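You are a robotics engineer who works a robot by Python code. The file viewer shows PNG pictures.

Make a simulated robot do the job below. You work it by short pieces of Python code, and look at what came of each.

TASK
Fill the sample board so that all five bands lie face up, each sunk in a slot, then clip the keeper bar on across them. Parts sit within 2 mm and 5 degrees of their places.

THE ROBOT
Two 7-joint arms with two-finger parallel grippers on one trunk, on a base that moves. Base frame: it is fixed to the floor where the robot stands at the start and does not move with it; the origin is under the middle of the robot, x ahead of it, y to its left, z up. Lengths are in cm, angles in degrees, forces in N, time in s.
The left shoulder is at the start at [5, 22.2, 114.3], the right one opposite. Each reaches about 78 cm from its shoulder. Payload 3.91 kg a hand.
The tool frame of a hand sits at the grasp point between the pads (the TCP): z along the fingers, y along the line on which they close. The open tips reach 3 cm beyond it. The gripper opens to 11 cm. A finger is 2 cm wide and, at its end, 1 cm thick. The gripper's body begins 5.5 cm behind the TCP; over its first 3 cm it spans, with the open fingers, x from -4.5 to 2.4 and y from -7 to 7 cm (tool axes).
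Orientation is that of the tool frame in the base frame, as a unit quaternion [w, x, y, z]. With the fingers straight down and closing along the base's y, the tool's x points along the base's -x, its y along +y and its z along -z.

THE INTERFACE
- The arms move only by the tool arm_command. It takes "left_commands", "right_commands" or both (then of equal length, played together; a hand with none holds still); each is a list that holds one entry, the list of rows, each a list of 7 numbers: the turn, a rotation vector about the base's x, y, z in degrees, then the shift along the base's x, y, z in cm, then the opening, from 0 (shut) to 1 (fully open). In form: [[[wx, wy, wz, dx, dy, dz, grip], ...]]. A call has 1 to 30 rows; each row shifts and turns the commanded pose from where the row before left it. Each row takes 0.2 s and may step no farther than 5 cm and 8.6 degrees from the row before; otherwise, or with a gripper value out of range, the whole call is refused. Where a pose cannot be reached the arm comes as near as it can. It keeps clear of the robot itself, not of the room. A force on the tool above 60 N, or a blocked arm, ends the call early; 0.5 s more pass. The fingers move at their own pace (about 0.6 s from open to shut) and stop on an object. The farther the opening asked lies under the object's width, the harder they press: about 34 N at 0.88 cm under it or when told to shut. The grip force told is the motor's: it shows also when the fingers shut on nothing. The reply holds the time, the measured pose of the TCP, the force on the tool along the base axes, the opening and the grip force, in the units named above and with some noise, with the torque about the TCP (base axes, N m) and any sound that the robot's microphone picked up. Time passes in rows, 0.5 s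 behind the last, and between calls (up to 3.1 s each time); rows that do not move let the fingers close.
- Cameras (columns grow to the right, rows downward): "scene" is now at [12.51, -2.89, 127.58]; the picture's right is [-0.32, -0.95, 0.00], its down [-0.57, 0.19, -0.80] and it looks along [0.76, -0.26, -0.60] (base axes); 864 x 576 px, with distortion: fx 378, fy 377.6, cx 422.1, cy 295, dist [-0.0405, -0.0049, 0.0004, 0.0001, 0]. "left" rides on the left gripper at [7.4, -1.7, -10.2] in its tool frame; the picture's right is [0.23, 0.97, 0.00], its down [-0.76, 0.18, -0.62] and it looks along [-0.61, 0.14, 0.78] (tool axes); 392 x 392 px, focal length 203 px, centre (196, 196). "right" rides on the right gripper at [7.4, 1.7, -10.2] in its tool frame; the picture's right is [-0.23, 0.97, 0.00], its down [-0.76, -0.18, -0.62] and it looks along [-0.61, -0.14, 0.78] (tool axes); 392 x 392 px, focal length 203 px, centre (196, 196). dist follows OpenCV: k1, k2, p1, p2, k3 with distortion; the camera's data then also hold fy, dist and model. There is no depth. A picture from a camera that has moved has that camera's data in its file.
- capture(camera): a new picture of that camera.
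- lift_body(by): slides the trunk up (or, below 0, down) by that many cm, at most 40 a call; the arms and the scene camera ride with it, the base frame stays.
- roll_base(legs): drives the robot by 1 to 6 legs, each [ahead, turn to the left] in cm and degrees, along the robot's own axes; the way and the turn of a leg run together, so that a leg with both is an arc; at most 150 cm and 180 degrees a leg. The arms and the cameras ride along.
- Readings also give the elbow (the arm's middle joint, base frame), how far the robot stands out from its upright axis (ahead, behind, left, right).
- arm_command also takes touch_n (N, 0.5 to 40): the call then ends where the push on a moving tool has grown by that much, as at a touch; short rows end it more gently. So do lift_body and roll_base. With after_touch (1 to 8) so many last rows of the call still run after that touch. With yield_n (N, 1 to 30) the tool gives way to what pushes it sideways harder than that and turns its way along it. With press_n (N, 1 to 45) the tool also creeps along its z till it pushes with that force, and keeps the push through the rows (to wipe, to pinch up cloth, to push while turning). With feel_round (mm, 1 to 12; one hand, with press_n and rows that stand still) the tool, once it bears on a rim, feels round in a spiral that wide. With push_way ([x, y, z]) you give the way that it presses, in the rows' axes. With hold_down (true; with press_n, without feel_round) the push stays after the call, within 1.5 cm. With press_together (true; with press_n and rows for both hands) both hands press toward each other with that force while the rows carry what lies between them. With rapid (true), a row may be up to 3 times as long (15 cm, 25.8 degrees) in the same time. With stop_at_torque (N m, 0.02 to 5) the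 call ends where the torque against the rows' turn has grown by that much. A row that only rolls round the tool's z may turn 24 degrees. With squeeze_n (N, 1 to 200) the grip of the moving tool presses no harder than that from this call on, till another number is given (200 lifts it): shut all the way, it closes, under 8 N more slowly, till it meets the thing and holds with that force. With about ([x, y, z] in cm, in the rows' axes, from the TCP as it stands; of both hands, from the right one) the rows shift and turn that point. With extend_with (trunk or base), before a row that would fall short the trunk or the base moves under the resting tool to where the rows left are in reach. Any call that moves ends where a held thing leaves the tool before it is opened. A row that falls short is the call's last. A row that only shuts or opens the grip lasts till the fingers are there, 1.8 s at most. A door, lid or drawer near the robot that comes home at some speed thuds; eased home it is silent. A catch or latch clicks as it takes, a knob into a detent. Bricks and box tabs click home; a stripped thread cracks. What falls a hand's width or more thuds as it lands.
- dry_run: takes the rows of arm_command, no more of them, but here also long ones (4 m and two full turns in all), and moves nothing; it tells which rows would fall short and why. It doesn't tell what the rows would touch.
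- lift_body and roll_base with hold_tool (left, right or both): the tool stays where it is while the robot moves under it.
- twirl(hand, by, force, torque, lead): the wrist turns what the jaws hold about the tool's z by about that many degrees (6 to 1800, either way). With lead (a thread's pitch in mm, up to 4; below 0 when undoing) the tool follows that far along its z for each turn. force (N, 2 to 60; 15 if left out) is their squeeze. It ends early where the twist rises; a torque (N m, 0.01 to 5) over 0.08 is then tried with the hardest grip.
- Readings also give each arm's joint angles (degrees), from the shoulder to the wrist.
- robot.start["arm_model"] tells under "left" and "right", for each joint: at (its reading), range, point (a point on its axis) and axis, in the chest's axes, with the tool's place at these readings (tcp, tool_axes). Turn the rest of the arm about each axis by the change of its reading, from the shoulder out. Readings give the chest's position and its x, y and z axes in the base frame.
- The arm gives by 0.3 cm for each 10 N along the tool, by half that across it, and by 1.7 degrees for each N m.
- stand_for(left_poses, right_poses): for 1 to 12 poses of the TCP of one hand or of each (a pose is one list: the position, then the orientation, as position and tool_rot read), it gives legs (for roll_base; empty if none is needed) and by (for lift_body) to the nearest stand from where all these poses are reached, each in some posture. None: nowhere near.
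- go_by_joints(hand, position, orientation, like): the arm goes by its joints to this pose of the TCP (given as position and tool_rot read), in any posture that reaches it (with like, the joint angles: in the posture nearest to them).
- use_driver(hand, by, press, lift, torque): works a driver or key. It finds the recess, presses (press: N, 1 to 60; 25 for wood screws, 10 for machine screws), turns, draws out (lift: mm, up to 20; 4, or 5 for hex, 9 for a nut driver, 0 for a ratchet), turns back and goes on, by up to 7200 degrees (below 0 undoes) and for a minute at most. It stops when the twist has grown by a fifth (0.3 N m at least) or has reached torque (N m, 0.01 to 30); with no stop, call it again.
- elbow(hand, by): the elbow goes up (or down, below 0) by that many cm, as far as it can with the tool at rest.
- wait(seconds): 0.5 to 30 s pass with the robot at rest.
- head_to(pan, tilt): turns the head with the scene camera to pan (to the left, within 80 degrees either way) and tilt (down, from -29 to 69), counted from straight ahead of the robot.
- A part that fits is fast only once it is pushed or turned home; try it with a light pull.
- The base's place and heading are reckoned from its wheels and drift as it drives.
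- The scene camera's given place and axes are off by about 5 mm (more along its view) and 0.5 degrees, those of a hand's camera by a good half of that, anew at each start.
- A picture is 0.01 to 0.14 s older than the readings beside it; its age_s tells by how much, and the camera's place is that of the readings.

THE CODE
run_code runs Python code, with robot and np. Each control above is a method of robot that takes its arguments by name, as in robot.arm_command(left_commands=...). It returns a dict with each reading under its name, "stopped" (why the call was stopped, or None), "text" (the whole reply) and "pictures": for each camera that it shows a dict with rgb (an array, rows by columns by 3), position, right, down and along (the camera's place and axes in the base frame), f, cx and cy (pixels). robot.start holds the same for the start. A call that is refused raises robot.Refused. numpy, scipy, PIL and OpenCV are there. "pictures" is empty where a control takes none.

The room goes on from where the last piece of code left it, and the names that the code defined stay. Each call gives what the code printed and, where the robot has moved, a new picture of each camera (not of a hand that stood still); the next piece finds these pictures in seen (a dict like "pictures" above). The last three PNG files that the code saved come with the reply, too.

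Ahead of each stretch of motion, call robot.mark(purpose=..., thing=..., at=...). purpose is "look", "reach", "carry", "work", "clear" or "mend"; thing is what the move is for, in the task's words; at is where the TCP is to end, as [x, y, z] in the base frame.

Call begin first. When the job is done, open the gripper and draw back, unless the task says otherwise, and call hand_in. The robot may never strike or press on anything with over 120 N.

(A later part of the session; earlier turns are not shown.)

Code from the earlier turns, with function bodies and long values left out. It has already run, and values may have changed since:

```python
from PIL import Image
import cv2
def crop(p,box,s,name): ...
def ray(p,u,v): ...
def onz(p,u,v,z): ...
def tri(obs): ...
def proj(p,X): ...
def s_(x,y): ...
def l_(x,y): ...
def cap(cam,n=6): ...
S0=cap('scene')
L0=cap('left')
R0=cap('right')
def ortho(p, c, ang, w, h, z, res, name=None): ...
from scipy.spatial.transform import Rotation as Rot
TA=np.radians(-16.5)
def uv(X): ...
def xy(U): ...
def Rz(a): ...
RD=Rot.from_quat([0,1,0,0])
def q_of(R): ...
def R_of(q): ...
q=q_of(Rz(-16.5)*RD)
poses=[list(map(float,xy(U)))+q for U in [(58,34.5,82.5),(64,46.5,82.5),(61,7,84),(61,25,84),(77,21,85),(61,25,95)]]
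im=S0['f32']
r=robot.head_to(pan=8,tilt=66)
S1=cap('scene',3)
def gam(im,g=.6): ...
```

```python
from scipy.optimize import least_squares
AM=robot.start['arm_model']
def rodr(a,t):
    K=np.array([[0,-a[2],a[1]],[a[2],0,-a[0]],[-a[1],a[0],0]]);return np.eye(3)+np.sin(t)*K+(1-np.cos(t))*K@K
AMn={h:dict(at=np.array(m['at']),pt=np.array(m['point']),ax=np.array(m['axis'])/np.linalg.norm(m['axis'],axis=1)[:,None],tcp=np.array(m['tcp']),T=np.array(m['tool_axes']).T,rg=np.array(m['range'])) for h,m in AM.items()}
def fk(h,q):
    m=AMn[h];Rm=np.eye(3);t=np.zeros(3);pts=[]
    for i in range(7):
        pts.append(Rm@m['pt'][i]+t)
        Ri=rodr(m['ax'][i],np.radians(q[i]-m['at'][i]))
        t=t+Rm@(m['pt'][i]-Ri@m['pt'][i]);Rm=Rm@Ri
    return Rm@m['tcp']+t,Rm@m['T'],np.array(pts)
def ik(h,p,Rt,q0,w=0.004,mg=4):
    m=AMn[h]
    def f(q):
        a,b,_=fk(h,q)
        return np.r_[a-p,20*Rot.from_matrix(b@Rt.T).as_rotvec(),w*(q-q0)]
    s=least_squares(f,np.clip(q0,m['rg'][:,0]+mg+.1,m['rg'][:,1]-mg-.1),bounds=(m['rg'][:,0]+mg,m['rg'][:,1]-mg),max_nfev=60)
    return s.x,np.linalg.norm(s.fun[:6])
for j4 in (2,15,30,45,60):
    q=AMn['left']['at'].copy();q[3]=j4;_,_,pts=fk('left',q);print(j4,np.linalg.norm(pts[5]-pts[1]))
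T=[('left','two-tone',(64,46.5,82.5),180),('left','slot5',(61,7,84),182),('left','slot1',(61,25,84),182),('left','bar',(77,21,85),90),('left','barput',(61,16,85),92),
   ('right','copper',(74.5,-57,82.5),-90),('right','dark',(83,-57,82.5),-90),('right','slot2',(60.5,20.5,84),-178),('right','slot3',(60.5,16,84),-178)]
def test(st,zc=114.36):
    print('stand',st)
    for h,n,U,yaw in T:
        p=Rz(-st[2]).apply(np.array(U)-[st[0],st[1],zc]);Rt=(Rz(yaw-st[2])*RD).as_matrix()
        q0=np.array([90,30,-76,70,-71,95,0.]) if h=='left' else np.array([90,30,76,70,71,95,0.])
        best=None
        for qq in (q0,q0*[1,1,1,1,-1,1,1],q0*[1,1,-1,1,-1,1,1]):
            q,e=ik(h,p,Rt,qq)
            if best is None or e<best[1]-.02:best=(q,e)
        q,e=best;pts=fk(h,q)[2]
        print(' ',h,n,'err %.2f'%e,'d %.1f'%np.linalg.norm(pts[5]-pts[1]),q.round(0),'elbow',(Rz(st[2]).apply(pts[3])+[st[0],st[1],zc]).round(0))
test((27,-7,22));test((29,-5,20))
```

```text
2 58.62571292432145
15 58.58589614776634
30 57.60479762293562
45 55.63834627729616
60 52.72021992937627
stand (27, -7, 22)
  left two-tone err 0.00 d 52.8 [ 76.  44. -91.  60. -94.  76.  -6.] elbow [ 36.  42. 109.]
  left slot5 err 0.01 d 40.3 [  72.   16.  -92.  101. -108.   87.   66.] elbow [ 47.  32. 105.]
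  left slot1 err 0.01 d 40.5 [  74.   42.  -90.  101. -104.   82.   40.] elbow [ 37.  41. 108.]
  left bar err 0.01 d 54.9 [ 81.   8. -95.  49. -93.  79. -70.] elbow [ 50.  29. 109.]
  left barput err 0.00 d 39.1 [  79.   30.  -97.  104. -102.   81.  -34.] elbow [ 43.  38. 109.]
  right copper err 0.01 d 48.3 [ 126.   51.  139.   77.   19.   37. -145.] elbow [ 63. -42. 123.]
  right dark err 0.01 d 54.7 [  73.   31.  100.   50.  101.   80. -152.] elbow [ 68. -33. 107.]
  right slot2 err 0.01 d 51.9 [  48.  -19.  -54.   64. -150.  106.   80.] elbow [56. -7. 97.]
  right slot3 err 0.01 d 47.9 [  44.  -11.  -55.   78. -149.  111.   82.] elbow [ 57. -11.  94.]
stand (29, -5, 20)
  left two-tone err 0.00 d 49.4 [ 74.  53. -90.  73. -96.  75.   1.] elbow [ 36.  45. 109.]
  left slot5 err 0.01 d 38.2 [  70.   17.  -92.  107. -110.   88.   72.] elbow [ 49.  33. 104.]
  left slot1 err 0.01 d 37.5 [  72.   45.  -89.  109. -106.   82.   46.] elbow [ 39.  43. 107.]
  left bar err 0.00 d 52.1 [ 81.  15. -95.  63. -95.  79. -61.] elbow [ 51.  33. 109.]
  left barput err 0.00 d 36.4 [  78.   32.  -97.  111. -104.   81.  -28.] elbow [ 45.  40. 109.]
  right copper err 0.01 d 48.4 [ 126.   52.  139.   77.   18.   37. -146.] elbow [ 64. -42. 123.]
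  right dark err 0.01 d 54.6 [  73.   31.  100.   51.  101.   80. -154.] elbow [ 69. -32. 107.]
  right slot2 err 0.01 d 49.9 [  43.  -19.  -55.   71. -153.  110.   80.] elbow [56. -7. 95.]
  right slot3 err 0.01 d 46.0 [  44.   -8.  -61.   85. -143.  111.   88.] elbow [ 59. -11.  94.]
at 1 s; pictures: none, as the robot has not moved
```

```python
def onv(p,a,b,v):
    o,d=ray(p,a,b);o=uv(o);d=uv(d);return o+d*(v-o[1])/d[1]
def onu(p,a,b,u):
    o,d=ray(p,a,b);o=uv(o);d=uv(d);return o+d*(u-o[0])/d[0]
for u in (70,74,78): print('poster top',onu(S0,416,159,u))
def swivel_ik(h,p,Rt,sw,q0):
    # sw: elbow direction, 0 = outward level, + up
    m=AMn[h];Sh=m['pt'][1];W=p-19*Rt[:,2];n=(W-Sh)/np.linalg.norm(W-Sh)
    out=np.cross([0,0,1],n)*(1 if h=='left' else -1);out/=np.linalg.norm(out);up=np.array([0,0,1])-n*n[2];up/=np.linalg.norm(up)
    def f(q):
        a,b,pts=fk(h,q);e=pts[3]-Sh
        return np.r_[a-p,20*Rot.from_matrix(b@Rt.T).as_rotvec(),.02*(np.degrees(np.arctan2(e@up,e@out))-sw),.0003*(q-q0)]
    s=least_squares(f,np.clip(q0,m['rg'][:,0]+3.1,m['rg'][:,1]-3.1),bounds=(m['rg'][:,0]+3,m['rg'][:,1]-3),max_nfev=100)
    return s.x,np.linalg.norm(s.fun[:6])
def test(st,T,zc=114.36):
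    print('stand',st)
    for h,n,U,yaw in T:
        p=Rz(-st[2]).apply(np.array(U)-[st[0],st[1],zc]);Rt=(Rz(yaw-st[2])*RD).as_matrix()
        q0=np.array([90,40,-76,70,-71,85,0.]) if h=='left' else np.array([90,60,76,70,71,85,-90. if U[1]<-30 else 0])
        q,e=swivel_ik(h,p,Rt,25,q0);pts=fk(h,q)[2]
        print(' ',h,n,'err %.2f'%e,'d %.1f'%np.linalg.norm(pts[5]-pts[1]),q.round(0),'elbow',(Rz(st[2]).apply(pts[3])+[st[0],st[1],zc]).round(0))
test((25,-8,8),T[:5])
TR=T[5:]+[('right','bar',(77,21,85),-90),('right','barput',(61,16,85),-88)]
test((25,-8,42),TR);test((27,-6,32),TR)
```

```text
poster top [ 70.    -0.6  110.24]
poster top [ 74.    -0.7  109.02]
poster top [ 78.    -0.79 107.81]
stand (25, -8, 8)
  left two-tone err 0.00 d 50.6 [  92.   63. -121.   69.  -78.   64.   -5.] elbow [ 38.  42. 114.]
  left slot5 err 0.00 d 36.8 [  99.   27. -124.  110.  -92.   60.   76.] elbow [ 52.  30. 118.]
  left slot1 err 0.00 d 37.4 [ 104.   55. -131.  109.  -91.   60.   45.] elbow [ 41.  41. 118.]
  left bar err 0.00 d 51.6 [  93.   28. -119.   65.  -75.   67.  -65.] elbow [ 52.  31. 115.]
  left barput err 0.00 d 35.7 [ 103.   42. -127.  113.  -92.   60.  -28.] elbow [ 47.  37. 118.]
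stand (25, -8, 42)
  right copper err 0.01 d 49.1 [ 167.   69.   94.   74.   16.   38. -149.] elbow [ 64. -41. 123.]
  right dark err 0.08 d 54.9 [ 167.   79.  111.   49.  -10.   52. -128.] elbow [ 65. -42. 118.]
  right slot2 err 9.94 d 58.7 [ 77. -20. 144.   5.  39.  92.  57.] elbow [ 58.   4. 107.]
  right slot3 err 12.15 d 58.7 [ 76. -20. 144.   5.  36.  96.  57.] elbow [ 58.   4. 106.]
  right bar err 1.55 d 56.7 [ 94. -20. 144.  38.  43.  67. -53.] elbow [ 59.   5. 115.]
  right barput err 24.04 d 31.0 [105. -20. 144. 124. 122.  79. 169.] elbow [ 58.   4. 120.]
stand (27, -6, 32)
  right copper err 0.04 d 48.7 [ 167.   68.  112.   76.  -12.   37. -130.] elbow [ 60. -45. 123.]
  right dark err 0.11 d 54.7 [ 167.   84.  142.   50.  -48.   58. -112.] elbow [ 60. -46. 116.]
  right slot2 err 13.44 d 58.7 [ 76. -20. 144.   5.  50.  91.  45.] elbow [ 61.  -0. 106.]
  right slot3 err 14.06 d 58.7 [ 75. -20. 144.   5.  46.  95.  46.] elbow [ 61.  -0. 105.]
  right bar err 26.09 d 47.7 [ 92. -20. 144.  79. 135.  57. 169.] elbow [ 62.   1. 114.]
  right barput err 27.27 d 32.7 [103. -20. 144. 120. 115.  85. 169.] elbow [ 62.   0. 119.]
at 1 s; pictures: none, as the robot has not moved
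```

```python
def test(st,T,zc=114.36,sw=20):
    print('stand',st)
    for h,n,U,yaw in T:
        p=Rz(-st[2]).apply(np.array(U)-[st[0],st[1],zc]);Rt=(Rz(yaw-st[2])*RD).as_matrix()
        q0=np.array([90,40,-100,70,-71,85,0.]) if h=='left' else np.array([90,60 if U[1]<-30 else 20,-110,70,-71,75,-90. if U[1]<-30 else 0])
        q,e=swivel_ik(h,p,Rt,sw,q0);pts=fk(h,q)[2]
        print(' ',h,n,'err %.2f'%e,'d %.1f'%np.linalg.norm(pts[5]-pts[1]),q.round(0),'elbow',(Rz(st[2]).apply(pts[3])+[st[0],st[1],zc]).round(0))
test((25,-8,42),TR);test((26,-7,36),TR);test((26,-7,36),TR,sw=10)
def legs_end(legs,s=(0,0,0)):
    x,y,h=s;h=np.radians(h)
    for d,t in legs:
        t=np.radians(t)
        c=d*np.sinc(t/2/np.pi);x+=c*np.cos(h+t/2);y+=c*np.sin(h+t/2);h+=t
    return np.array([x,y,np.degrees(h)])
g=xy((26,-7.5,0));g[2]=10-16.5
s=least_squares(lambda a:legs_end([[4,a[0]],[a[1],0],[4,a[2]]])-g,[-40,18,30]);print(g,s.x)
```

```text
stand (25, -8, 42)
  right copper err 0.00 d 49.0 [  91.  125. -116.   75.  -84.   66. -100.] elbow [ 49. -50. 113.]
  right dark err 0.00 d 54.8 [ 104.  108. -127.   50.  -78.   69. -107.] elbow [ 58. -47. 111.]
  right slot2 err 0.00 d 46.4 [  92.   12. -115.   83.  -85.   66.  110.] elbow [ 68.  -5. 114.]
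  right slot3 err 0.00 d 42.4 [  93.   20. -116.   95.  -89.   65.  115.] elbow [ 70.  -8. 115.]
  right bar err 0.00 d 54.8 [  88.   13. -112.   50.  -76.   72.  -13.] elbow [ 69.  -5. 113.]
  right barput err 0.00 d 42.3 [  95.   20. -116.   96.  -88.   66.   24.] elbow [ 71.  -9. 116.]
stand (26, -7, 36)
  right copper err 0.00 d 48.7 [  91.  119. -116.   76.  -84.   66.  -98.] elbow [ 49. -51. 113.]
  right dark err 0.00 d 54.6 [ 111.  102. -135.   51.  -78.   69. -105.] elbow [ 57. -48. 111.]
  right slot2 err 0.00 d 47.3 [  91.    5. -114.   80.  -84.   67.  108.] elbow [ 68.  -5. 114.]
  right slot3 err 0.00 d 43.4 [  93.   13. -115.   93.  -88.   65.  113.] elbow [ 70.  -9. 115.]
  right bar err 0.00 d 55.8 [  87.    5. -112.   44.  -75.   73.  -16.] elbow [ 67.  -5. 112.]
  right barput err 0.00 d 43.3 [  94.   13. -115.   93.  -87.   66.   22.] elbow [ 70.  -9. 116.]
stand (26, -7, 36)
  right copper err 0.00 d 48.7 [ 102.  121. -118.   76.  -92.   72.  -98.] elbow [ 48. -51. 111.]
  right dark err 0.00 d 54.6 [ 124.  105. -138.   51.  -87.   73. -105.] elbow [ 57. -48. 110.]
  right slot2 err 0.00 d 47.3 [  85.    7. -106.   80.  -92.   73.  108.] elbow [ 68.  -6. 111.]
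  right slot3 err 0.00 d 43.4 [  86.   15. -107.   93.  -95.   72.  113.] elbow [ 70. -10. 112.]
  right bar err 0.00 d 55.8 [  84.    6. -103.   44.  -85.   76.  -15.] elbow [ 68.  -5. 111.]
  right barput err 0.00 d 43.3 [  87.   16. -106.   93.  -94.   73.   22.] elbow [ 70. -10. 112.]
[ 22.8  -14.58  -6.5 ] [-37.51  19.43  31.01]
at 1 s; pictures: none, as the robot has not moved
```

```python
g=xy((19.5,-13.5,0))
s=least_squares(lambda a:(legs_end([[4,a[0]],[a[1],0]])-g)[:2],[-50,18]);print(g,s.x)
robot.mark(purpose="reach",thing="copper band",at=[float(x) for x in xy((74.5,-57,82.5))])
r=robot.roll_base(legs=[[4,float(s.x[0])],[float(s.x[1]),0]])
print(r['text'])
S2=cap('scene',6)
Image.fromarray(gam(S2['f32'],.7)).resize((1296,864),Image.BICUBIC).save('a.png')
ortho(S2,xy((76,-55,0)),-16.5,48,36,79.5,25,'b.png');
```

```text
[ 14.86 -18.48   0.  ] [-55.53  20.25]
time: 5.6
left_position: [47.35, -42.48, 112.19]
left_tool_rot: [0.0, 0.449, 0.894, 0.001]
left_wrist_force: [0.5, 0.8, 0.1]
left_ft_torque: [0.0, 0.03, 0.02]
left_opening: 10.97
left_grasp_force: 0.1
left_joint angles: [105.7, 32.7, -76.7, 103.3, -71.3, 107.5, -104.9]
left_elbow: [62.54, -20.04, 121.74]
right_position: [17.05, -52.06, 110.51]
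right_tool_rot: [0.001, 0.449, 0.893, 0.001]
right_wrist_force: [0.1, 0.0, 0.0]
right_ft_torque: [-0.01, 0.01, 0.04]
right_opening: 10.96
right_grasp_force: 0.2
right_joint angles: [-18.2, 132.2, 46.2, 131.1, -46.6, 78.4, -119.5]
right_elbow: [-11.77, -53.78, 133.88]
trunk travel left (down, up): [-38.5, 9.7]
robot x, y, heading: [15.49, -17.64, -53.2]
stands out: [43.4, 29.3, 43.0, 50.4]
chest position: [15.36, -17.87, 114.33]
chest axes: [[0.5971, -0.8022, -0.0003], [0.8022, 0.5971, 0.0], [0.0002, -0.0003, 1.0]]
head pan, tilt: [8.0, 65.9]
at 6 s; pictures: scene, right, left, a.png, b.png
```

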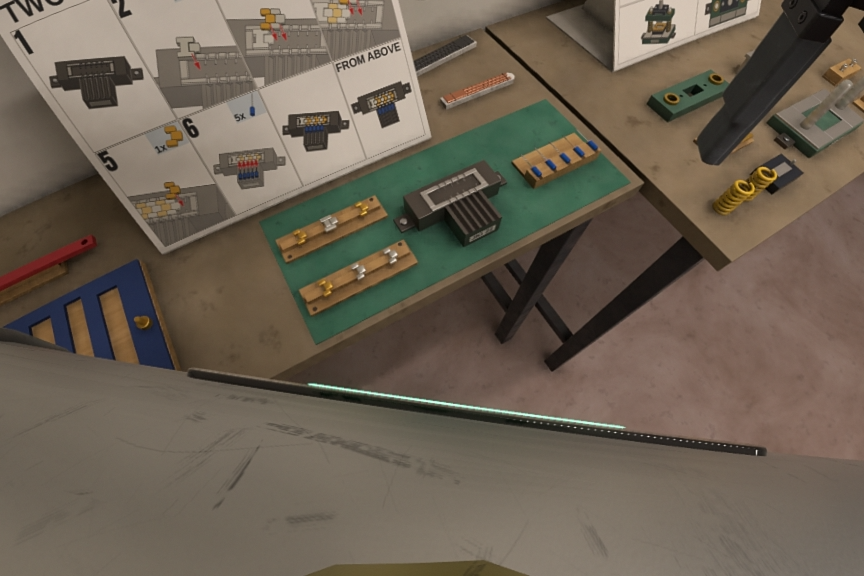

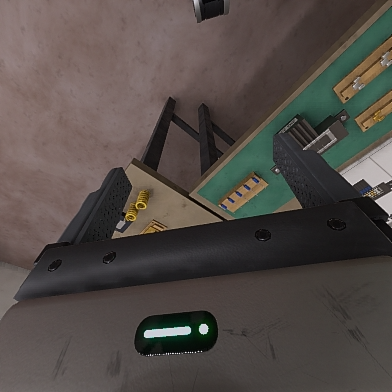

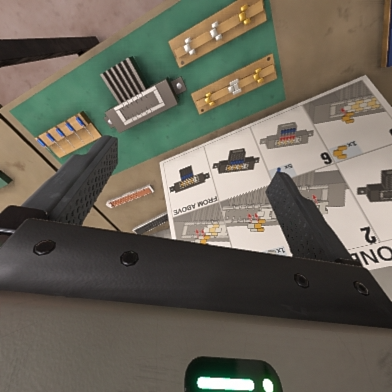

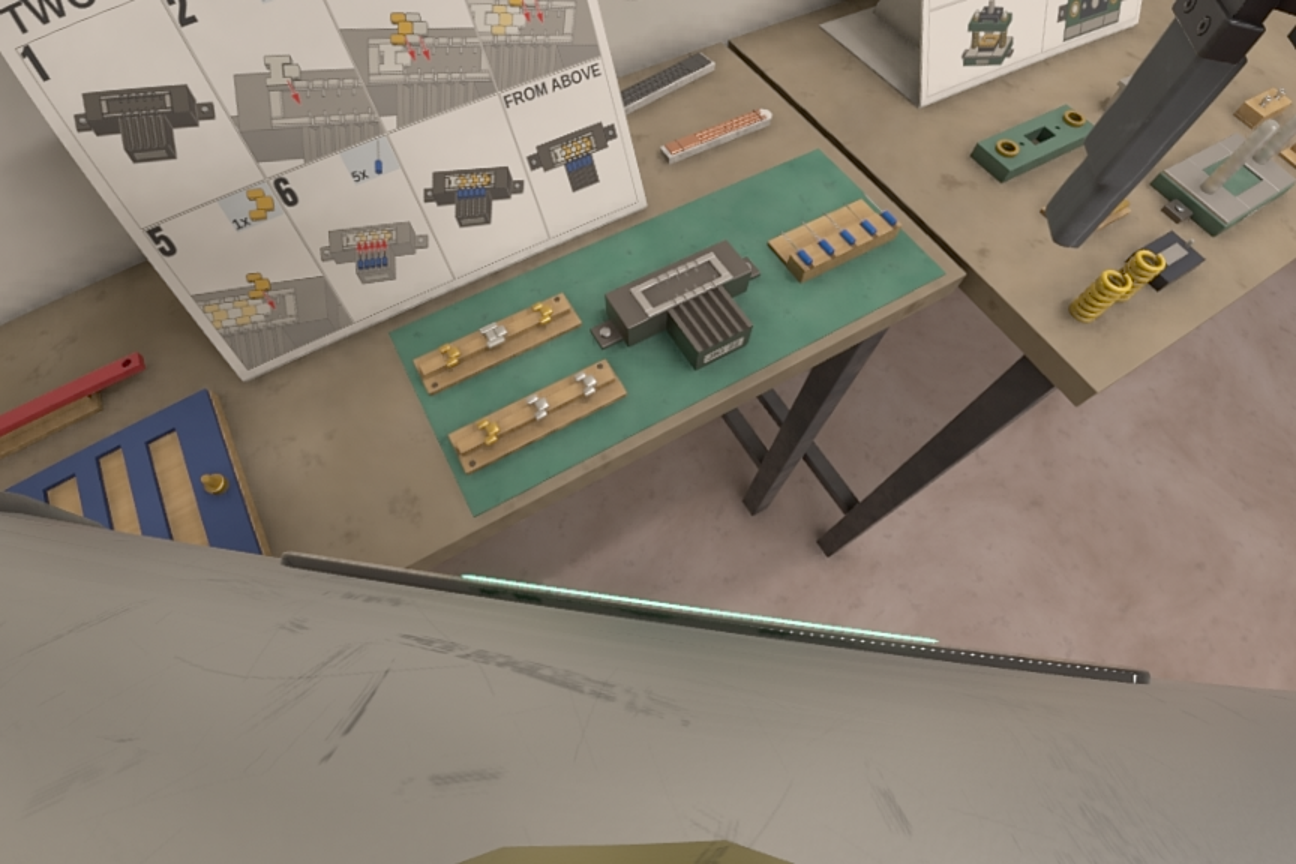

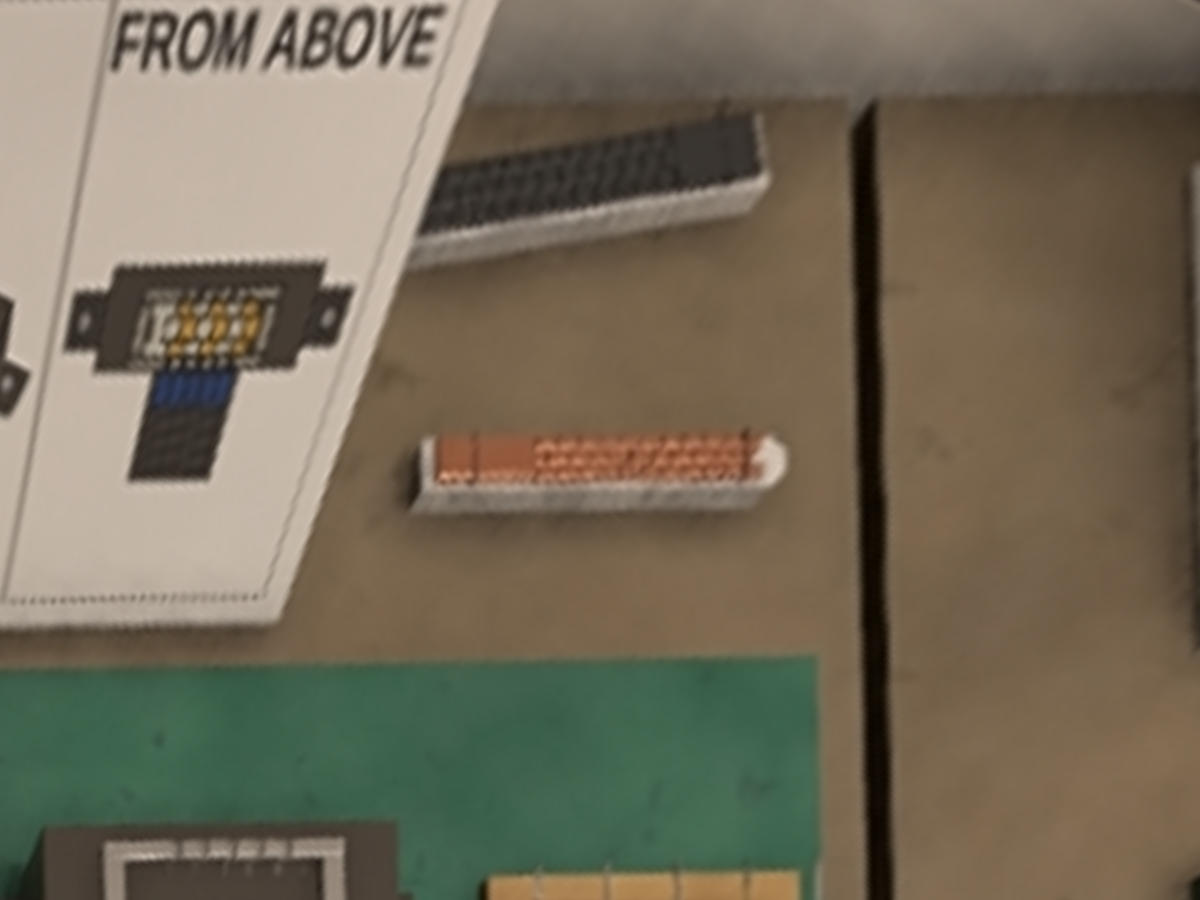

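```python
L2=cap('left',6)
crop(L2,(80,60,392,290),4.5,'a.png')
crop(S2,(380,0,640,160),5.5,'b.png')
# stereo by SIFT on rectified views
def stereo_plane(pa,pb,O,ex,ey,w,h,res):
    W,H=int(w*res),int(h*res);uu,vv=np.meshgrid(np.arange(W),np.arange(H))
    X=O+(uu/res)[...,None]*ex+(vv/res)[...,None]*ey
    o=[]
    for p in (pa,pb):
        m=proj(p,X).astype(np.float32);o.append(cv2.remap(p['rgb'],m[...,0],m[...,1],cv2.INTER_CUBIC))
    return o
for n,a,b in [('poster br',(431,137),(159,160)),('poster bl',(164,253),(364,74)),('mat bl',(261,222),(286,101)),('pic5',(383,101),(188,177)),('pic4',(315,129),(235,161)),('copper round',(511,77),(108,205)),('copper sq',(444,101),(150,189))]:
    X,e=tri([(S2,*a),(L2,*b)]);print(n,uv(X),e[0])
for p,a in ((S0,(419,321)),(S1,(598,116)),(S2,(164,253))): print(uv(onz(p,*a,79.3)))
for p,a in ((S0,(835,404)),(S2,(643,182))): print(uv(onz(p,*a,79.3)))
```

```text
poster br [ 67.6  -41.02  81.17] 0.12637238588178273
poster bl [67.2   0.16 81.14] 0.3247185197566125
mat bl [ 66.78 -12.67  79.65] 0.4411407359030608
pic5 [ 70.47 -34.92  87.91] 0.15543976603371568
pic4 [ 71.52 -25.14  86.67] 0.06722073539911817
copper round [ 74.47 -61.08  80.13] 0.03834903997575323
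copper sq [ 74.1  -47.32  80.69] 0.03660511925550098
[68.88 -0.86 79.3 ]
[69.52 -1.25 79.3 ]
[68.61  0.61 79.3 ]
[ 45.2  -67.52  79.3 ]
[ 46.11 -66.02  79.3 ]
at 6 s; pictures: a.png, b.png
```

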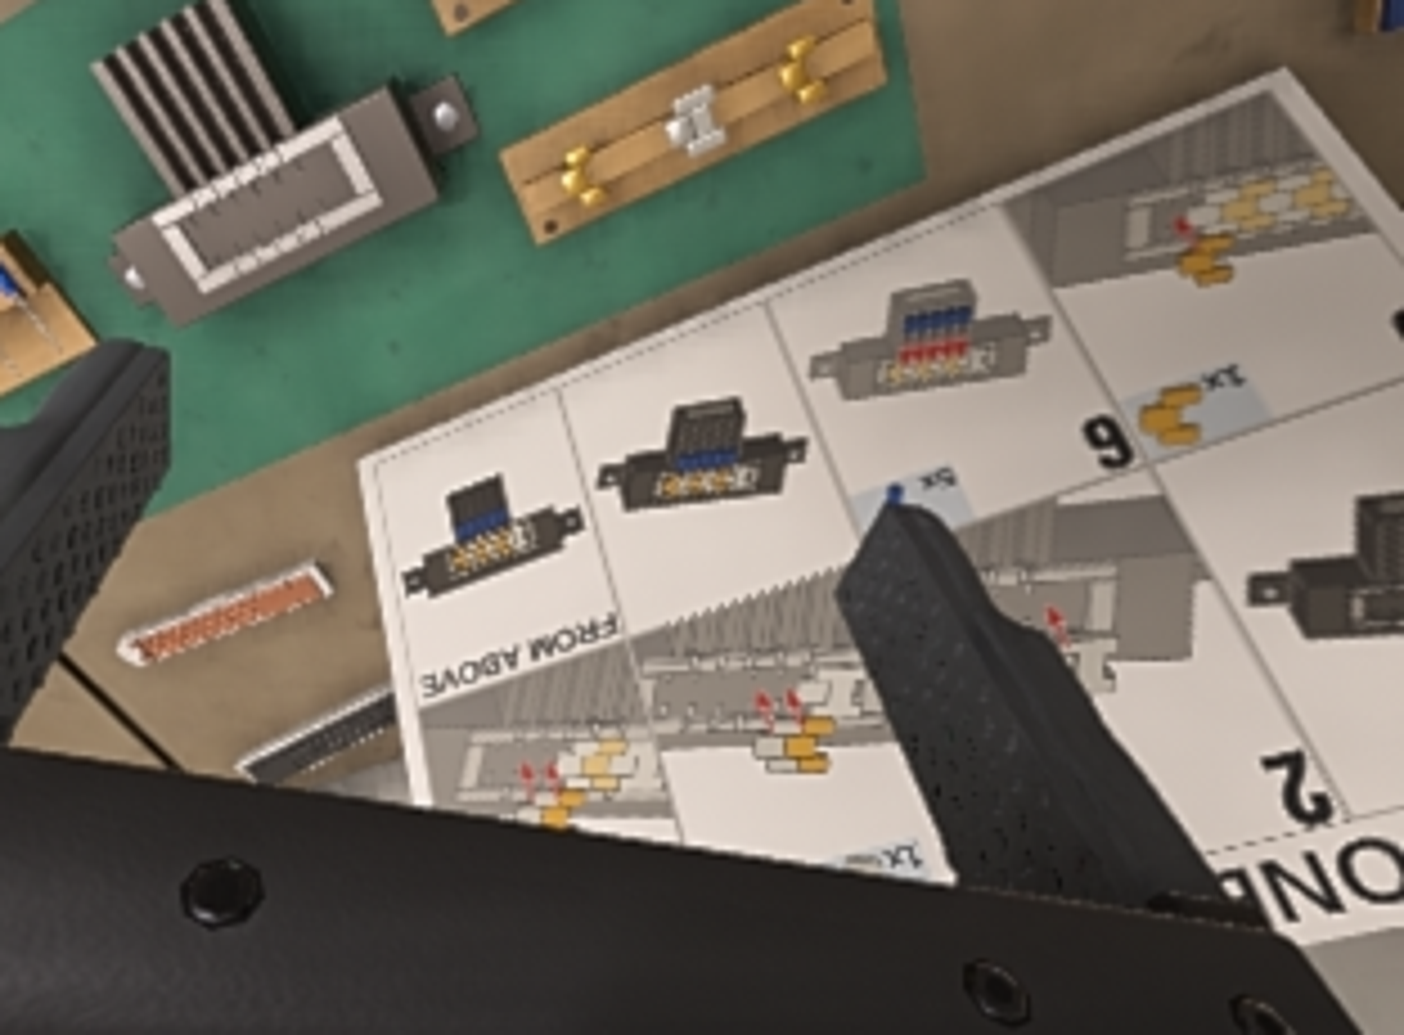

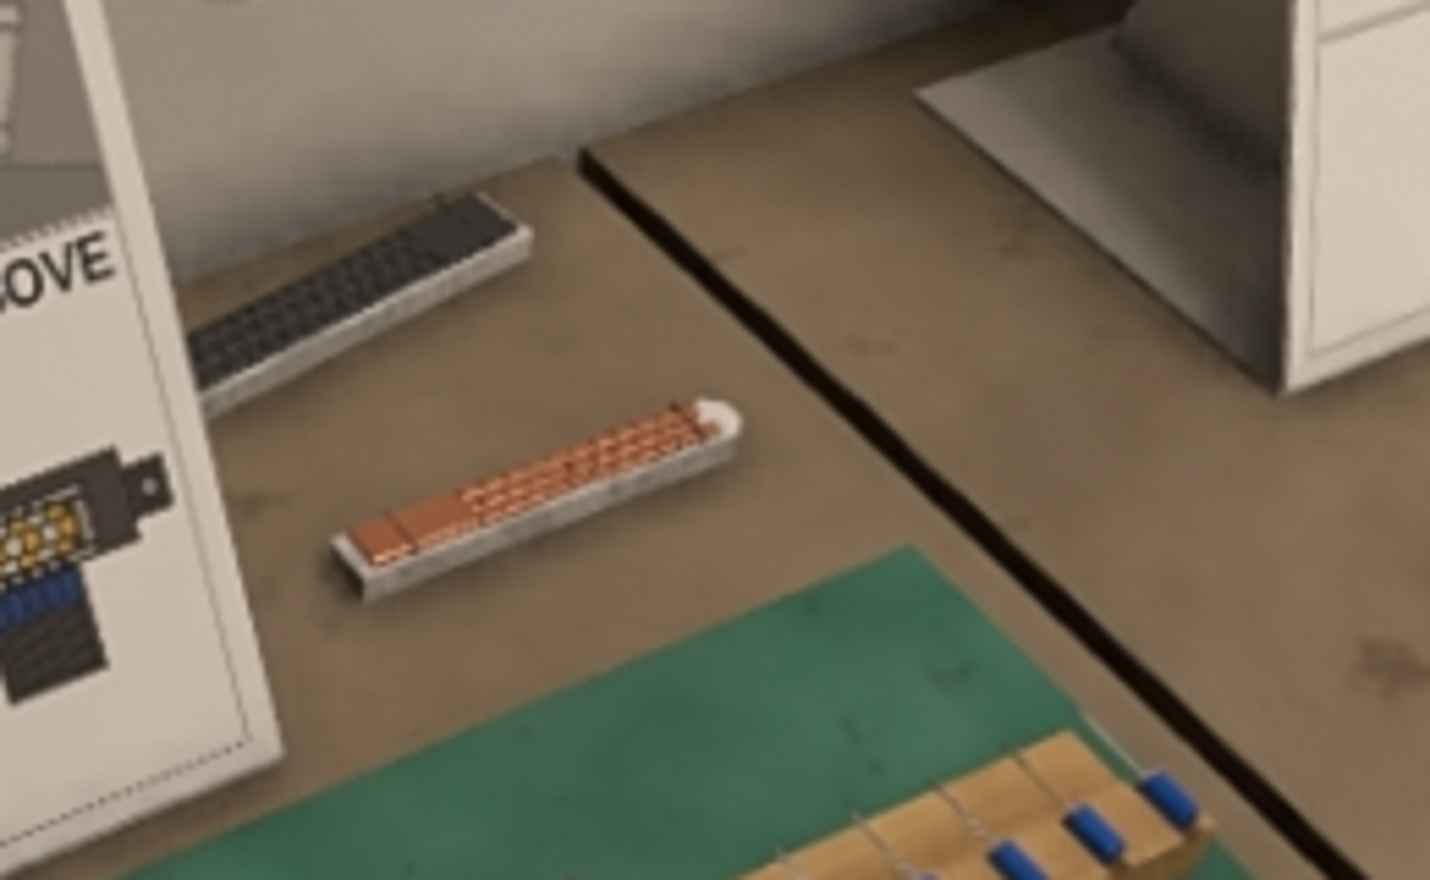

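```python
robot.mark(purpose="reach",thing="copper band",at=[float(x) for x in xy((74.3,-54.5,82.5))])
r=robot.roll_base(legs=[[0,75]])
print(r['text']); ST=r
def chest(r): return np.array(r['chest position']),np.array(r['chest axes']).T
def toch(r,U,yaw,Rx=None):
    c,A=chest(r);Rt=Rz(yaw-16.5)*RD if Rx is None else Rx
    return A.T@(xy(U)-c),A.T@Rt.as_matrix()
def show(r,h,q):
    c,A=chest(r);a,b,pts=fk(h,q)
    cam=a+b@np.array([7.4,1.7 if h=='right' else -1.7,-10.2])
    print(np.round(q),'tcp',uv(c+A@a).round(0),'cam',uv(c+A@cam).round(0),'wr',uv(c+A@pts[5]).round(0),'el',uv(c+A@pts[3]).round(0),'z',uv(A@b[:,2]).round(1))
qs=np.array(r['right_joint angles'])
print('shoulder',uv(chest(r)[0]+chest(r)[1]@[5,-22.2,0]))
for U,sw in (((72,-55,96),30),((62,-56,102),35)):
    p,Rt=toch(r,U,-90)
    qt,e=swivel_ik('right',p,Rt,sw,np.array([80,115,-110,76,-84,66,-98.]));print(U,e)
    for t in np.linspace(0,1,9): show(r,'right',qs+(qt-qs)*t)
```

```text
time: 9.2
left_position: [48.49, 5.52, 112.1]
left_tool_rot: [0.0, -0.171, 0.985, 0.0]
left_wrist_force: [1.2, -0.1, 0.4]
left_ft_torque: [0.01, -0.02, 0.01]
left_opening: 10.97
left_grasp_force: 0.1
left_joint angles: [105.7, 32.8, -76.7, 103.2, -71.4, 107.5, -105.0]
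left_elbow: [31.42, 26.92, 121.82]
right_position: [48.49, -26.39, 110.57]
right_tool_rot: [0.001, -0.169, 0.986, 0.001]
right_wrist_force: [0.4, -0.2, 0.0]
right_ft_torque: [0.02, -0.03, 0.0]
right_opening: 10.96
right_grasp_force: 0.1
right_joint angles: [-18.1, 132.2, 46.2, 131.1, -46.6, 78.4, -119.5]
right_elbow: [42.12, -54.19, 133.89]
trunk travel left (down, up): [-38.5, 9.7]
robot x, y, heading: [15.18, -17.89, 19.9]
stands out: [43.4, 29.3, 43.0, 50.4]
chest position: [15.36, -17.87, 114.33]
chest axes: [[0.9417, 0.3365, 0.0], [-0.3365, 0.9417, 0.0002], [0.0, -0.0002, 1.0]]
head pan, tilt: [8.0, 65.9]
shoulder [ 36.94 -27.74 114.33]
(72, -55, 96) 9.138225171535383e-06
[ -18.  132.   46.  131.  -47.   78. -120.] tcp [ 54. -12. 111.] cam [ 47. -15. 121.] wr [ 54. -12. 130.] el [ 56. -40. 134.] z [ 0.  0. -1.]
[ -10.  131.   31.  126.  -49.   77. -115.] tcp [ 59. -14. 111.] cam [ 52. -15. 121.] wr [ 59. -14. 130.] el [ 54. -42. 134.] z [ 0.  0. -1.]
[  -2.  130.   16.  121.  -52.   76. -111.] tcp [ 65. -17. 111.] cam [ 57. -16. 121.] wr [ 64. -18. 130.] el [ 52. -45. 134.] z [ 0.1  0.1 -1. ]
[   6.  128.    1.  116.  -54.   75. -107.] tcp [ 69. -22. 111.] cam [ 62. -19. 121.] wr [ 68. -23. 130.] el [ 51. -47. 133.] z [ 0.1  0.1 -1. ]
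[  14.  127.  -14.  110.  -57.   74. -103.] tcp [ 73. -28. 110.] cam [ 66. -24. 120.] wr [ 71. -30. 129.] el [ 49. -49. 132.] z [ 0.1  0.1 -1. ]
[ 22. 125. -28. 105. -60.  73. -99.] tcp [ 75. -35. 108.] cam [ 70. -29. 118.] wr [ 73. -36. 127.] el [ 48. -51. 130.] z [ 0.1  0.1 -1. ]
[ 31. 124. -43. 100. -62.  72. -95.] tcp [ 76. -42. 105.] cam [ 73. -35. 115.] wr [ 74. -43. 124.] el [ 47. -52. 128.] z [ 0.1  0.  -1. ]
[ 39. 123. -58.  95. -65.  71. -91.] tcp [ 74. -49. 101.] cam [ 74. -42. 111.] wr [ 73. -49. 120.] el [ 46. -54. 126.] z [ 0.1  0.  -1. ]
[ 47. 121. -73.  90. -67.  70. -87.] tcp [ 72. -55.  96.] cam [ 74. -48. 106.] wr [ 72. -55. 115.] el [ 45. -55. 124.] z [ 0.  0. -1.]
(62, -56, 102) 0.0031732264253345605
[ -18.  132.   46.  131.  -47.   78. -120.] tcp [ 54. -12. 111.] cam [ 47. -15. 121.] wr [ 54. -12. 130.] el [ 56. -40. 134.] z [ 0.  0. -1.]
[ -10.  134.   31.  128.  -48.   77. -116.] tcp [ 58. -14. 110.] cam [ 50. -15. 120.] wr [ 58. -13. 129.] el [ 54. -41. 135.] z [ 0. -0. -1.]
[  -2.  135.   16.  125.  -50.   76. -113.] tcp [ 62. -18. 110.] cam [ 54. -16. 120.] wr [ 61. -17. 129.] el [ 51. -43. 136.] z [ 0.1 -0.1 -1. ]
[   7.  137.    0.  122.  -52.   75. -109.] tcp [ 66. -23. 110.] cam [ 58. -19. 120.] wr [ 64. -21. 129.] el [ 49. -45. 136.] z [ 0.1 -0.1 -1. ]
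[  15.  138.  -15.  119.  -53.   74. -106.] tcp [ 68. -29. 110.] cam [ 62. -23. 120.] wr [ 67. -27. 129.] el [ 46. -46. 136.] z [ 0.1 -0.1 -1. ]
[  23.  140.  -30.  116.  -55.   73. -103.] tcp [ 69. -36. 110.] cam [ 64. -29. 119.] wr [ 68. -34. 129.] el [ 43. -48. 135.] z [ 0.1 -0.1 -1. ]
[ 31. 141. -45. 112. -57.  72. -99.] tcp [ 69. -43. 109.] cam [ 66. -35. 118.] wr [ 67. -42. 127.] el [ 40. -50. 134.] z [ 0.1 -0.1 -1. ]
[ 39. 143. -61. 109. -58.  71. -96.] tcp [ 66. -50. 106.] cam [ 65. -42. 116.] wr [ 65. -49. 125.] el [ 38. -52. 132.] z [ 0. -0. -1.]
[ 48. 144. -76. 106. -60.  70. -93.] tcp [ 62. -56. 102.] cam [ 64. -49. 112.] wr [ 62. -56. 121.] el [ 35. -53. 130.] z [-0.  0. -1.]
at 9 s; pictures: scene, right, left
```

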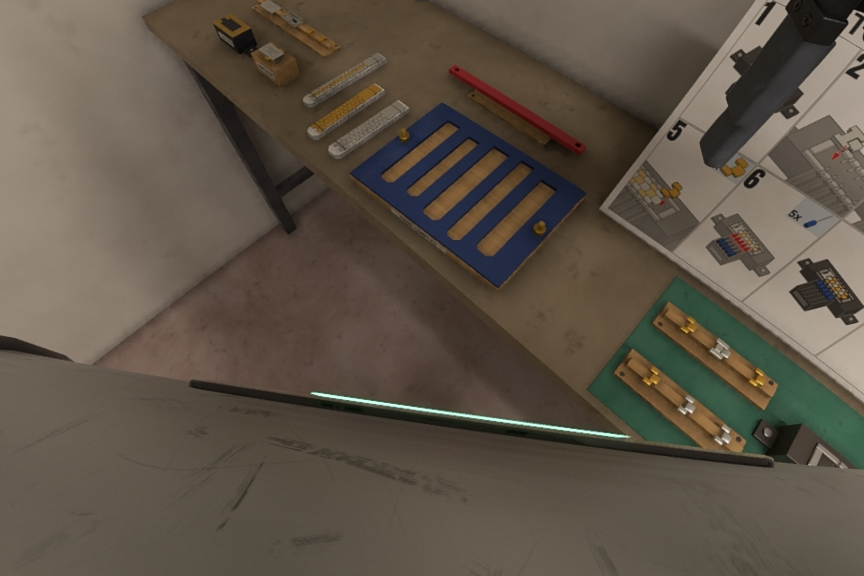

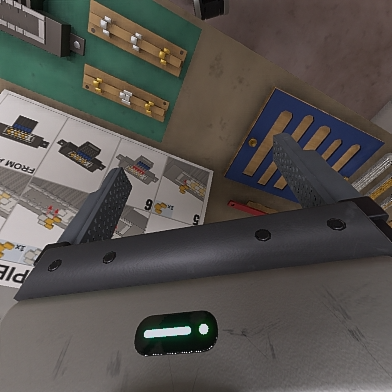

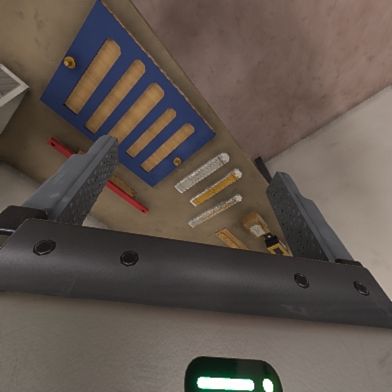

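```python
S3=cap('scene');L3=cap('left');R3=cap('right')
def pose(r,h): return np.array(r[h+'_position']),R_of(r[h+'_tool_rot'])
R3['tool']=pose(ST,'right');L3['tool']=pose(ST,'left')
U=(66,-56.5,100)
p,Rt=toch(ST,U,-90)
qt,e=swivel_ik('right',p,Rt,30,np.array([60,125,-80,96,-64,66,-98.]))
for t in np.linspace(0,1,7): show(ST,'right',qs+(qt-qs)*t)
fl=lambda a:[float(x) for x in a]
def brief(r,h):
    p,Rr=pose(r,h);M=Rr.as_matrix()
    yaw=np.degrees(np.arctan2(-M[1,0],-M[0,0]))+16.5
    print(h,'t',r['time'],'stopped',r['stopped'],'uvz',uv(p),'yaw %.2f'%yaw,'zax',uv(M[:,2]).round(3).tolist(),'F',r[h+'_wrist_force'],'T',r[h+'_ft_torque'],'open',r[h+'_opening'],'gf',r[h+'_grasp_force'],'\n   q',r[h+'_joint angles'],'elbow',uv(r[h+'_elbow']),'chest',r['chest position'])
    for l in r['text'].split('\n'):
        if not l.split(':')[0] in robot.start: print('   >>',l)
r=robot.go_by_joints(hand='right',position=fl(xy(U)),orientation=q_of(Rz(-90-16.5)*RD),like=fl(qt));ST=r
brief(r,'right')
R4=cap('right');R4['tool']=pose(r,'right')
crop(R4,(0,0,392,392),2.5,'a.png')
```

```text
[ -18.  132.   46.  131.  -47.   78. -120.] tcp [ 54. -12. 111.] cam [ 47. -15. 121.] wr [ 54. -12. 130.] el [ 56. -40. 134.] z [ 0.  0. -1.]
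[  -7.  133.   26.  126.  -50.   77. -115.] tcp [ 61. -15. 111.] cam [ 52. -15. 121.] wr [ 60. -15. 130.] el [ 53. -42. 135.] z [ 0.1 -0.  -1. ]
[   5.  133.    6.  120.  -53.   76. -110.] tcp [ 66. -21. 111.] cam [ 58. -18. 121.] wr [ 65. -21. 130.] el [ 50. -45. 135.] z [ 0.1 -0.  -1. ]
[  16.  133.  -15.  115.  -56.   75. -105.] tcp [ 70. -29. 111.] cam [ 64. -24. 120.] wr [ 68. -29. 130.] el [ 47. -48. 134.] z [ 0.1 -0.  -1. ]
[  28.  134.  -35.  110.  -59.   74. -100.] tcp [ 72. -39. 109.] cam [ 67. -32. 119.] wr [ 70. -38. 128.] el [ 44. -50. 133.] z [ 0.1 -0.  -1. ]
[ 39. 134. -55. 104. -62.  73. -95.] tcp [ 70. -48. 106.] cam [ 69. -41. 116.] wr [ 69. -48. 125.] el [ 41. -53. 130.] z [ 0.1 -0.  -1. ]
[ 50. 135. -75.  99. -65.  72. -90.] tcp [ 66. -57. 100.] cam [ 68. -49. 110.] wr [ 66. -57. 119.] el [ 38. -55. 127.] z [ 0.  0. -1.]
right t 13.3 stopped None uvz [ 66.   -56.49  99.92] yaw -89.76 zax [-0.004, 0.001, -1.0] F [0.0, 0.1, 0.3] T [-0.01, -0.02, -0.01] open 10.96 gf 0.0 
   q [49.4, 134.9, -75.5, 98.9, -63.9, 71.2, -90.9] elbow [ 38.49 -54.38 127.33] chest [15.36, -17.85, 114.28]
at 13 s; pictures: scene, right, a.png
```

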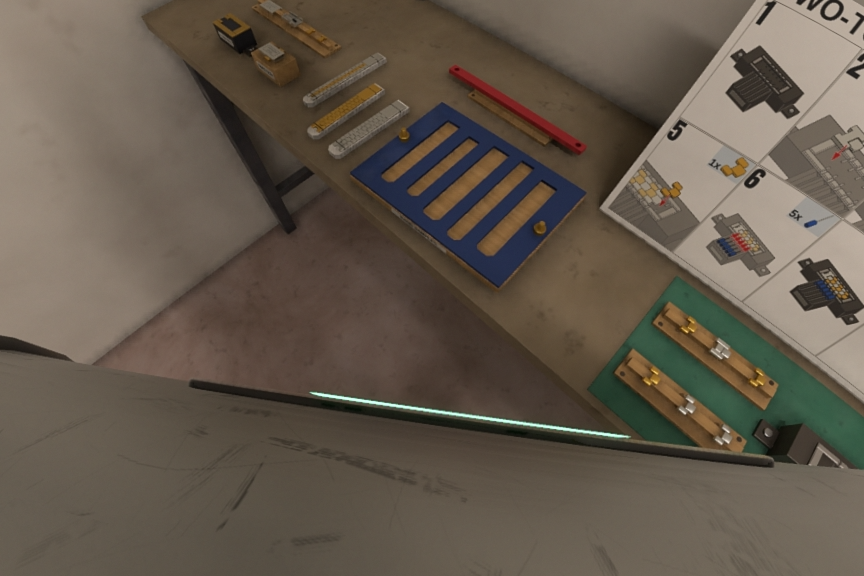

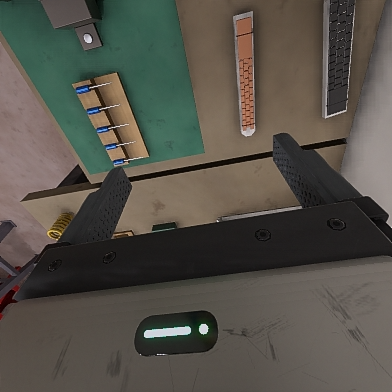

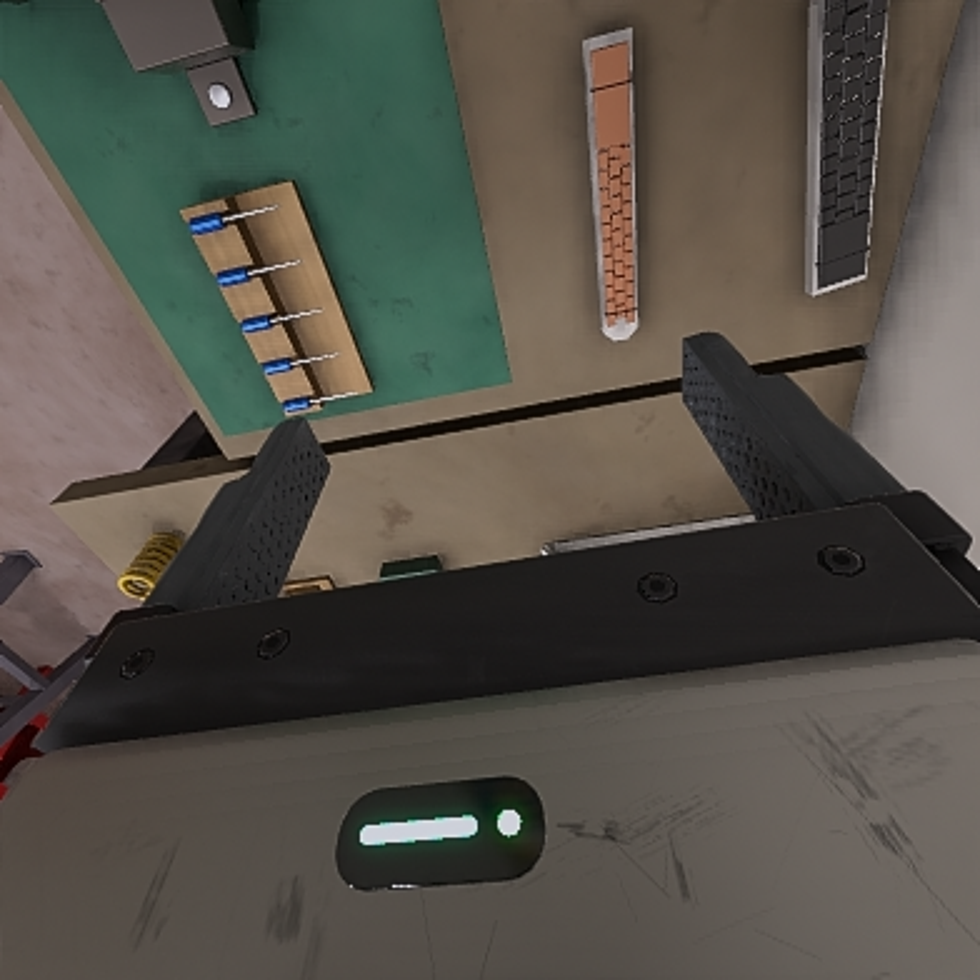

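```python
from PIL import ImageDraw
def top(p,c,w,h,z,res,name=None,grid=True,g=.75):
    o=ortho(p,xy((c[0],c[1],0)),-16.5,w,h,z,res)
    im=Image.fromarray(gam(o,g));d=ImageDraw.Draw(im);W,H=im.size
    if grid:
        for u in range(int(np.ceil(c[0]-h/2)),int(c[0]+h/2)+1):
            y=H/2-(u-c[0])*res;d.line([(0,y),(12,y)],fill=(255,255,0));d.text((14,y-5),str(u),fill=(255,255,0))
        for v in range(int(np.ceil(c[1]-w/2)),int(np.floor(c[1]+w/2))+1):
            x=W/2-(v-c[1])*res;d.line([(x,0),(x,12)],fill=(255,255,0));d.text((x-6,14),str(v),fill=(255,255,0))
    if name: im.save(name)
    return im
top(R4,(80,-54),24,24,80.3,45,'a.png')
for n,a,b in [('mat br',(546,99.5),(204,152.5)),('copper sq near top',(380+363/5.5-.5,572/5.5-.5),(587/2.5-.5,40/2.5-.5)),('dark near top',(380+533/5.5-.5,230/5.5-.5),(814/2.5-.5,296/2.5-.5))]:
    X,e=tri([(S2,*a),(R4,*b)]);print(n,uv(X),e[0])
print(R4['position'],R4['tool'][1].inv().apply(R4['position']-R4['tool'][0]))
```

```text
mat br [ 66.01 -62.92  81.12] 0.8039625550742722
copper sq near top [ 72.69 -47.87  80.73] 0.9961408444089119
dark near top [ 83.92 -61.23  81.18] 1.2232565633702535
[ 50.89 -66.49 110.31] [  7.19   1.66 -10.39]
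at 13 s; pictures: a.png
```

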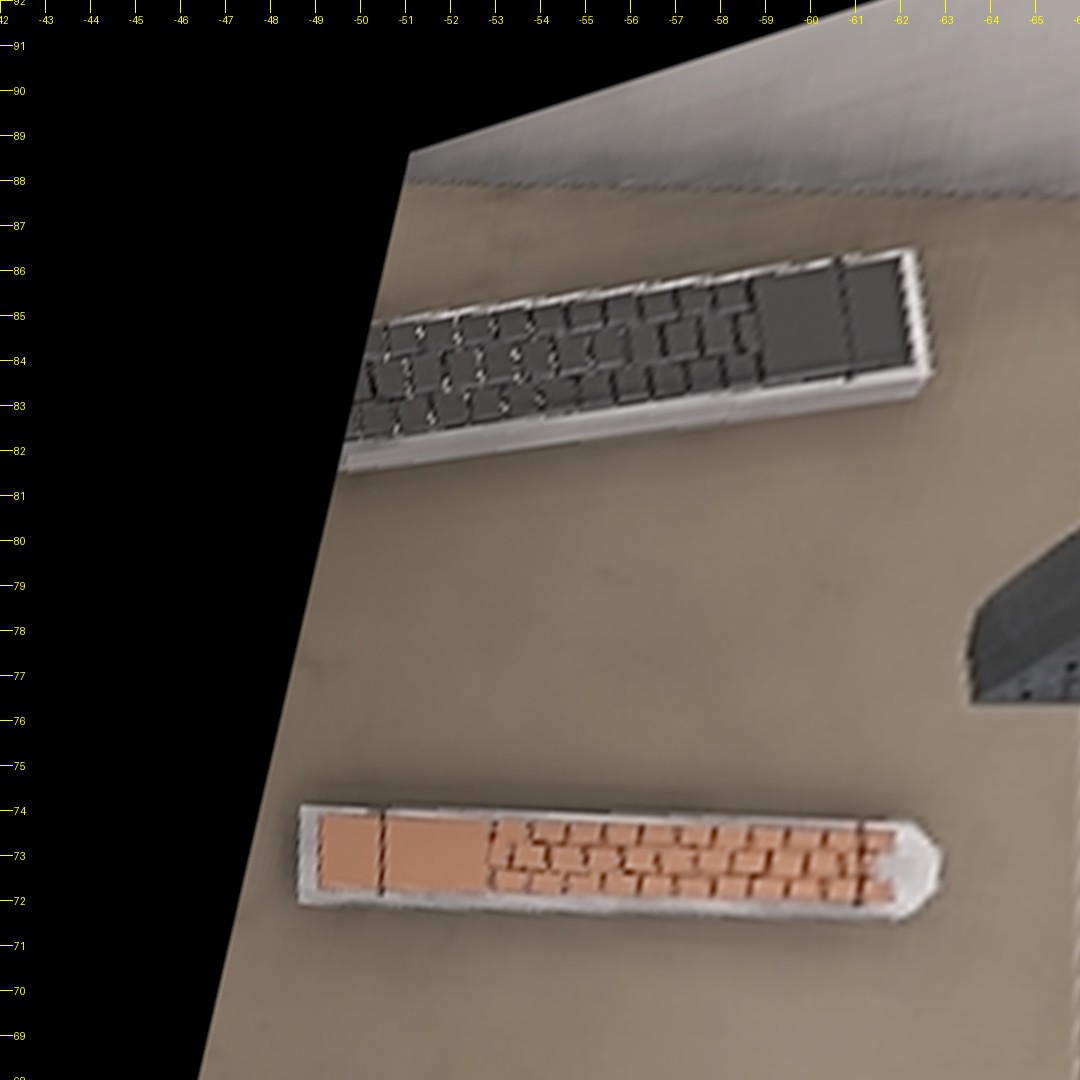

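```python
print(R4['r'].keys())
def camR(p): 
    M=np.stack([p['right'],p['down'],p['along']],1);u,_,v=np.linalg.svd(M);return u@v
# camera in tool frame (nominal)
CT={}
for h,ps in (('right',(R0,)),('left',(L0,))):
    Tm=AMn[h]['T'];u_,_,v_=np.linalg.svd(Tm);Tm=u_@v_
    CT[h]=(np.array([7.4,1.73 if h=='right' else -1.73,-10.2]),Tm.T@camR(ps[0]))
    print(h,CT[h][1].T.round(4).tolist())
def tool_from_cam(p,h):
    Rt=camR(p)@CT[h][1].T;return p['position']-Rt@CT[h][0],Rot.from_matrix(Rt)
def yaw_of(Rr): M=Rr.as_matrix();return (np.degrees(np.arctan2(-M[1,0],-M[0,0]))+16.5+180)%360-180
def look(h,n=5):
    p=cap(h,n);p['tool']=tool_from_cam(p,h);p['h']=h
    print('  cam-tool',h,uv(p['tool'][0]),'yaw %.2f'%yaw_of(p['tool'][1]),'zax',uv(p['tool'][1].as_matrix()[:,2]).round(4).tolist())
    return p
R4['tool']=tool_from_cam(R4,'right');print(uv(R4['tool'][0]),yaw_of(R4['tool'][1]))
def RY(yaw): return Rz(yaw-16.5)*RD
CMD={'right':[xy(U),RY(-90),1.0],'left':[*tool_from_cam(L3,'left'),1.0]}
def mkrows(h,wps,step=3.5,astep=7.5):
    # wps: list of (uvz, Rot or yaw, opening_cm or None)
    p,Rc,g=CMD[h];rows=[]
    for wp in wps:
        U,Rn,o=wp[:3]
        pn=xy(U);Rn=Rc if Rn is None else (Rn if isinstance(Rn,Rot) else RY(Rn));gn=g if o is None else o/11.
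        w=(Rn*Rc.inv()).as_rotvec(degrees=True);d=pn-p
        n=max(1,int(np.ceil(max(np.linalg.norm(d)/step,np.linalg.norm(w)/astep)-1e-9)),wp[3] if len(wp)>3 else 1)
        for i in range(n): rows.append(fl(np.r_[w/n,d/n,g+(gn-g)*(i+1)/n]))
        p,Rc,g=pn,Rn,gn
    return rows,[p,Rc,g]
def go(h,wps,step=3.5,astep=7.5,dry=False,**kw):
    global ST
    rows,end=mkrows(h,wps,step,astep)
    if dry:
        print(len(rows),robot.dry_run(**{h+'_commands':[rows]})['text']);return
    r=robot.arm_command(**{h+'_commands':[rows]},**kw);ST=r
    CMD[h]=end
    if r['stopped']: CMD[h]=[*pose(r,h),end[2]]
    brief(r,h);return r
robot.mark(purpose="reach",thing="copper band",at=fl(xy((72.85,-55.75,82.6))))
go('right',[((71.5,-56,92),-91.4,6),((72.85,-55.75,87.5),-91.6,4.5)])
R5=look('right')
top(R5,(76,-55),20,20,80.3,50,'a.png');
```

```text
dict_keys(['stopped', 'text', 'taken', 'pictures'])
right [[-0.2268, 0.9739, 0.0013], [-0.7614, -0.1765, -0.6238], [-0.6073, -0.1425, 0.7816]]
left [[0.227, 0.9739, -0.0009], [-0.7613, 0.1769, -0.6238], [-0.6074, 0.1423, 0.7815]]
[ 65.98 -56.7  100.1 ] -89.75588431163413
right t 14.8 stopped None uvz [ 72.82 -55.81  87.45] yaw -91.64 zax [-0.005, 0.004, -1.0] F [-0.9, -0.4, 0.4] T [-0.01, -0.06, 0.0] open 4.49 gf 0.0 
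   q [46.2, 112.9, -84.6, 83.7, -66.9, 58.0, -87.4] elbow [ 47.74 -54.58 121.29] chest [15.35, -17.85, 114.29]
   >> right joints allow a turn about the tool's z of: [330.0, -80.0]
  cam-tool right [ 72.81 -55.78  87.37] yaw -91.66 zax [-0.0035, 0.0022, -1.0]
at 15 s; pictures: scene, right, a.png
```

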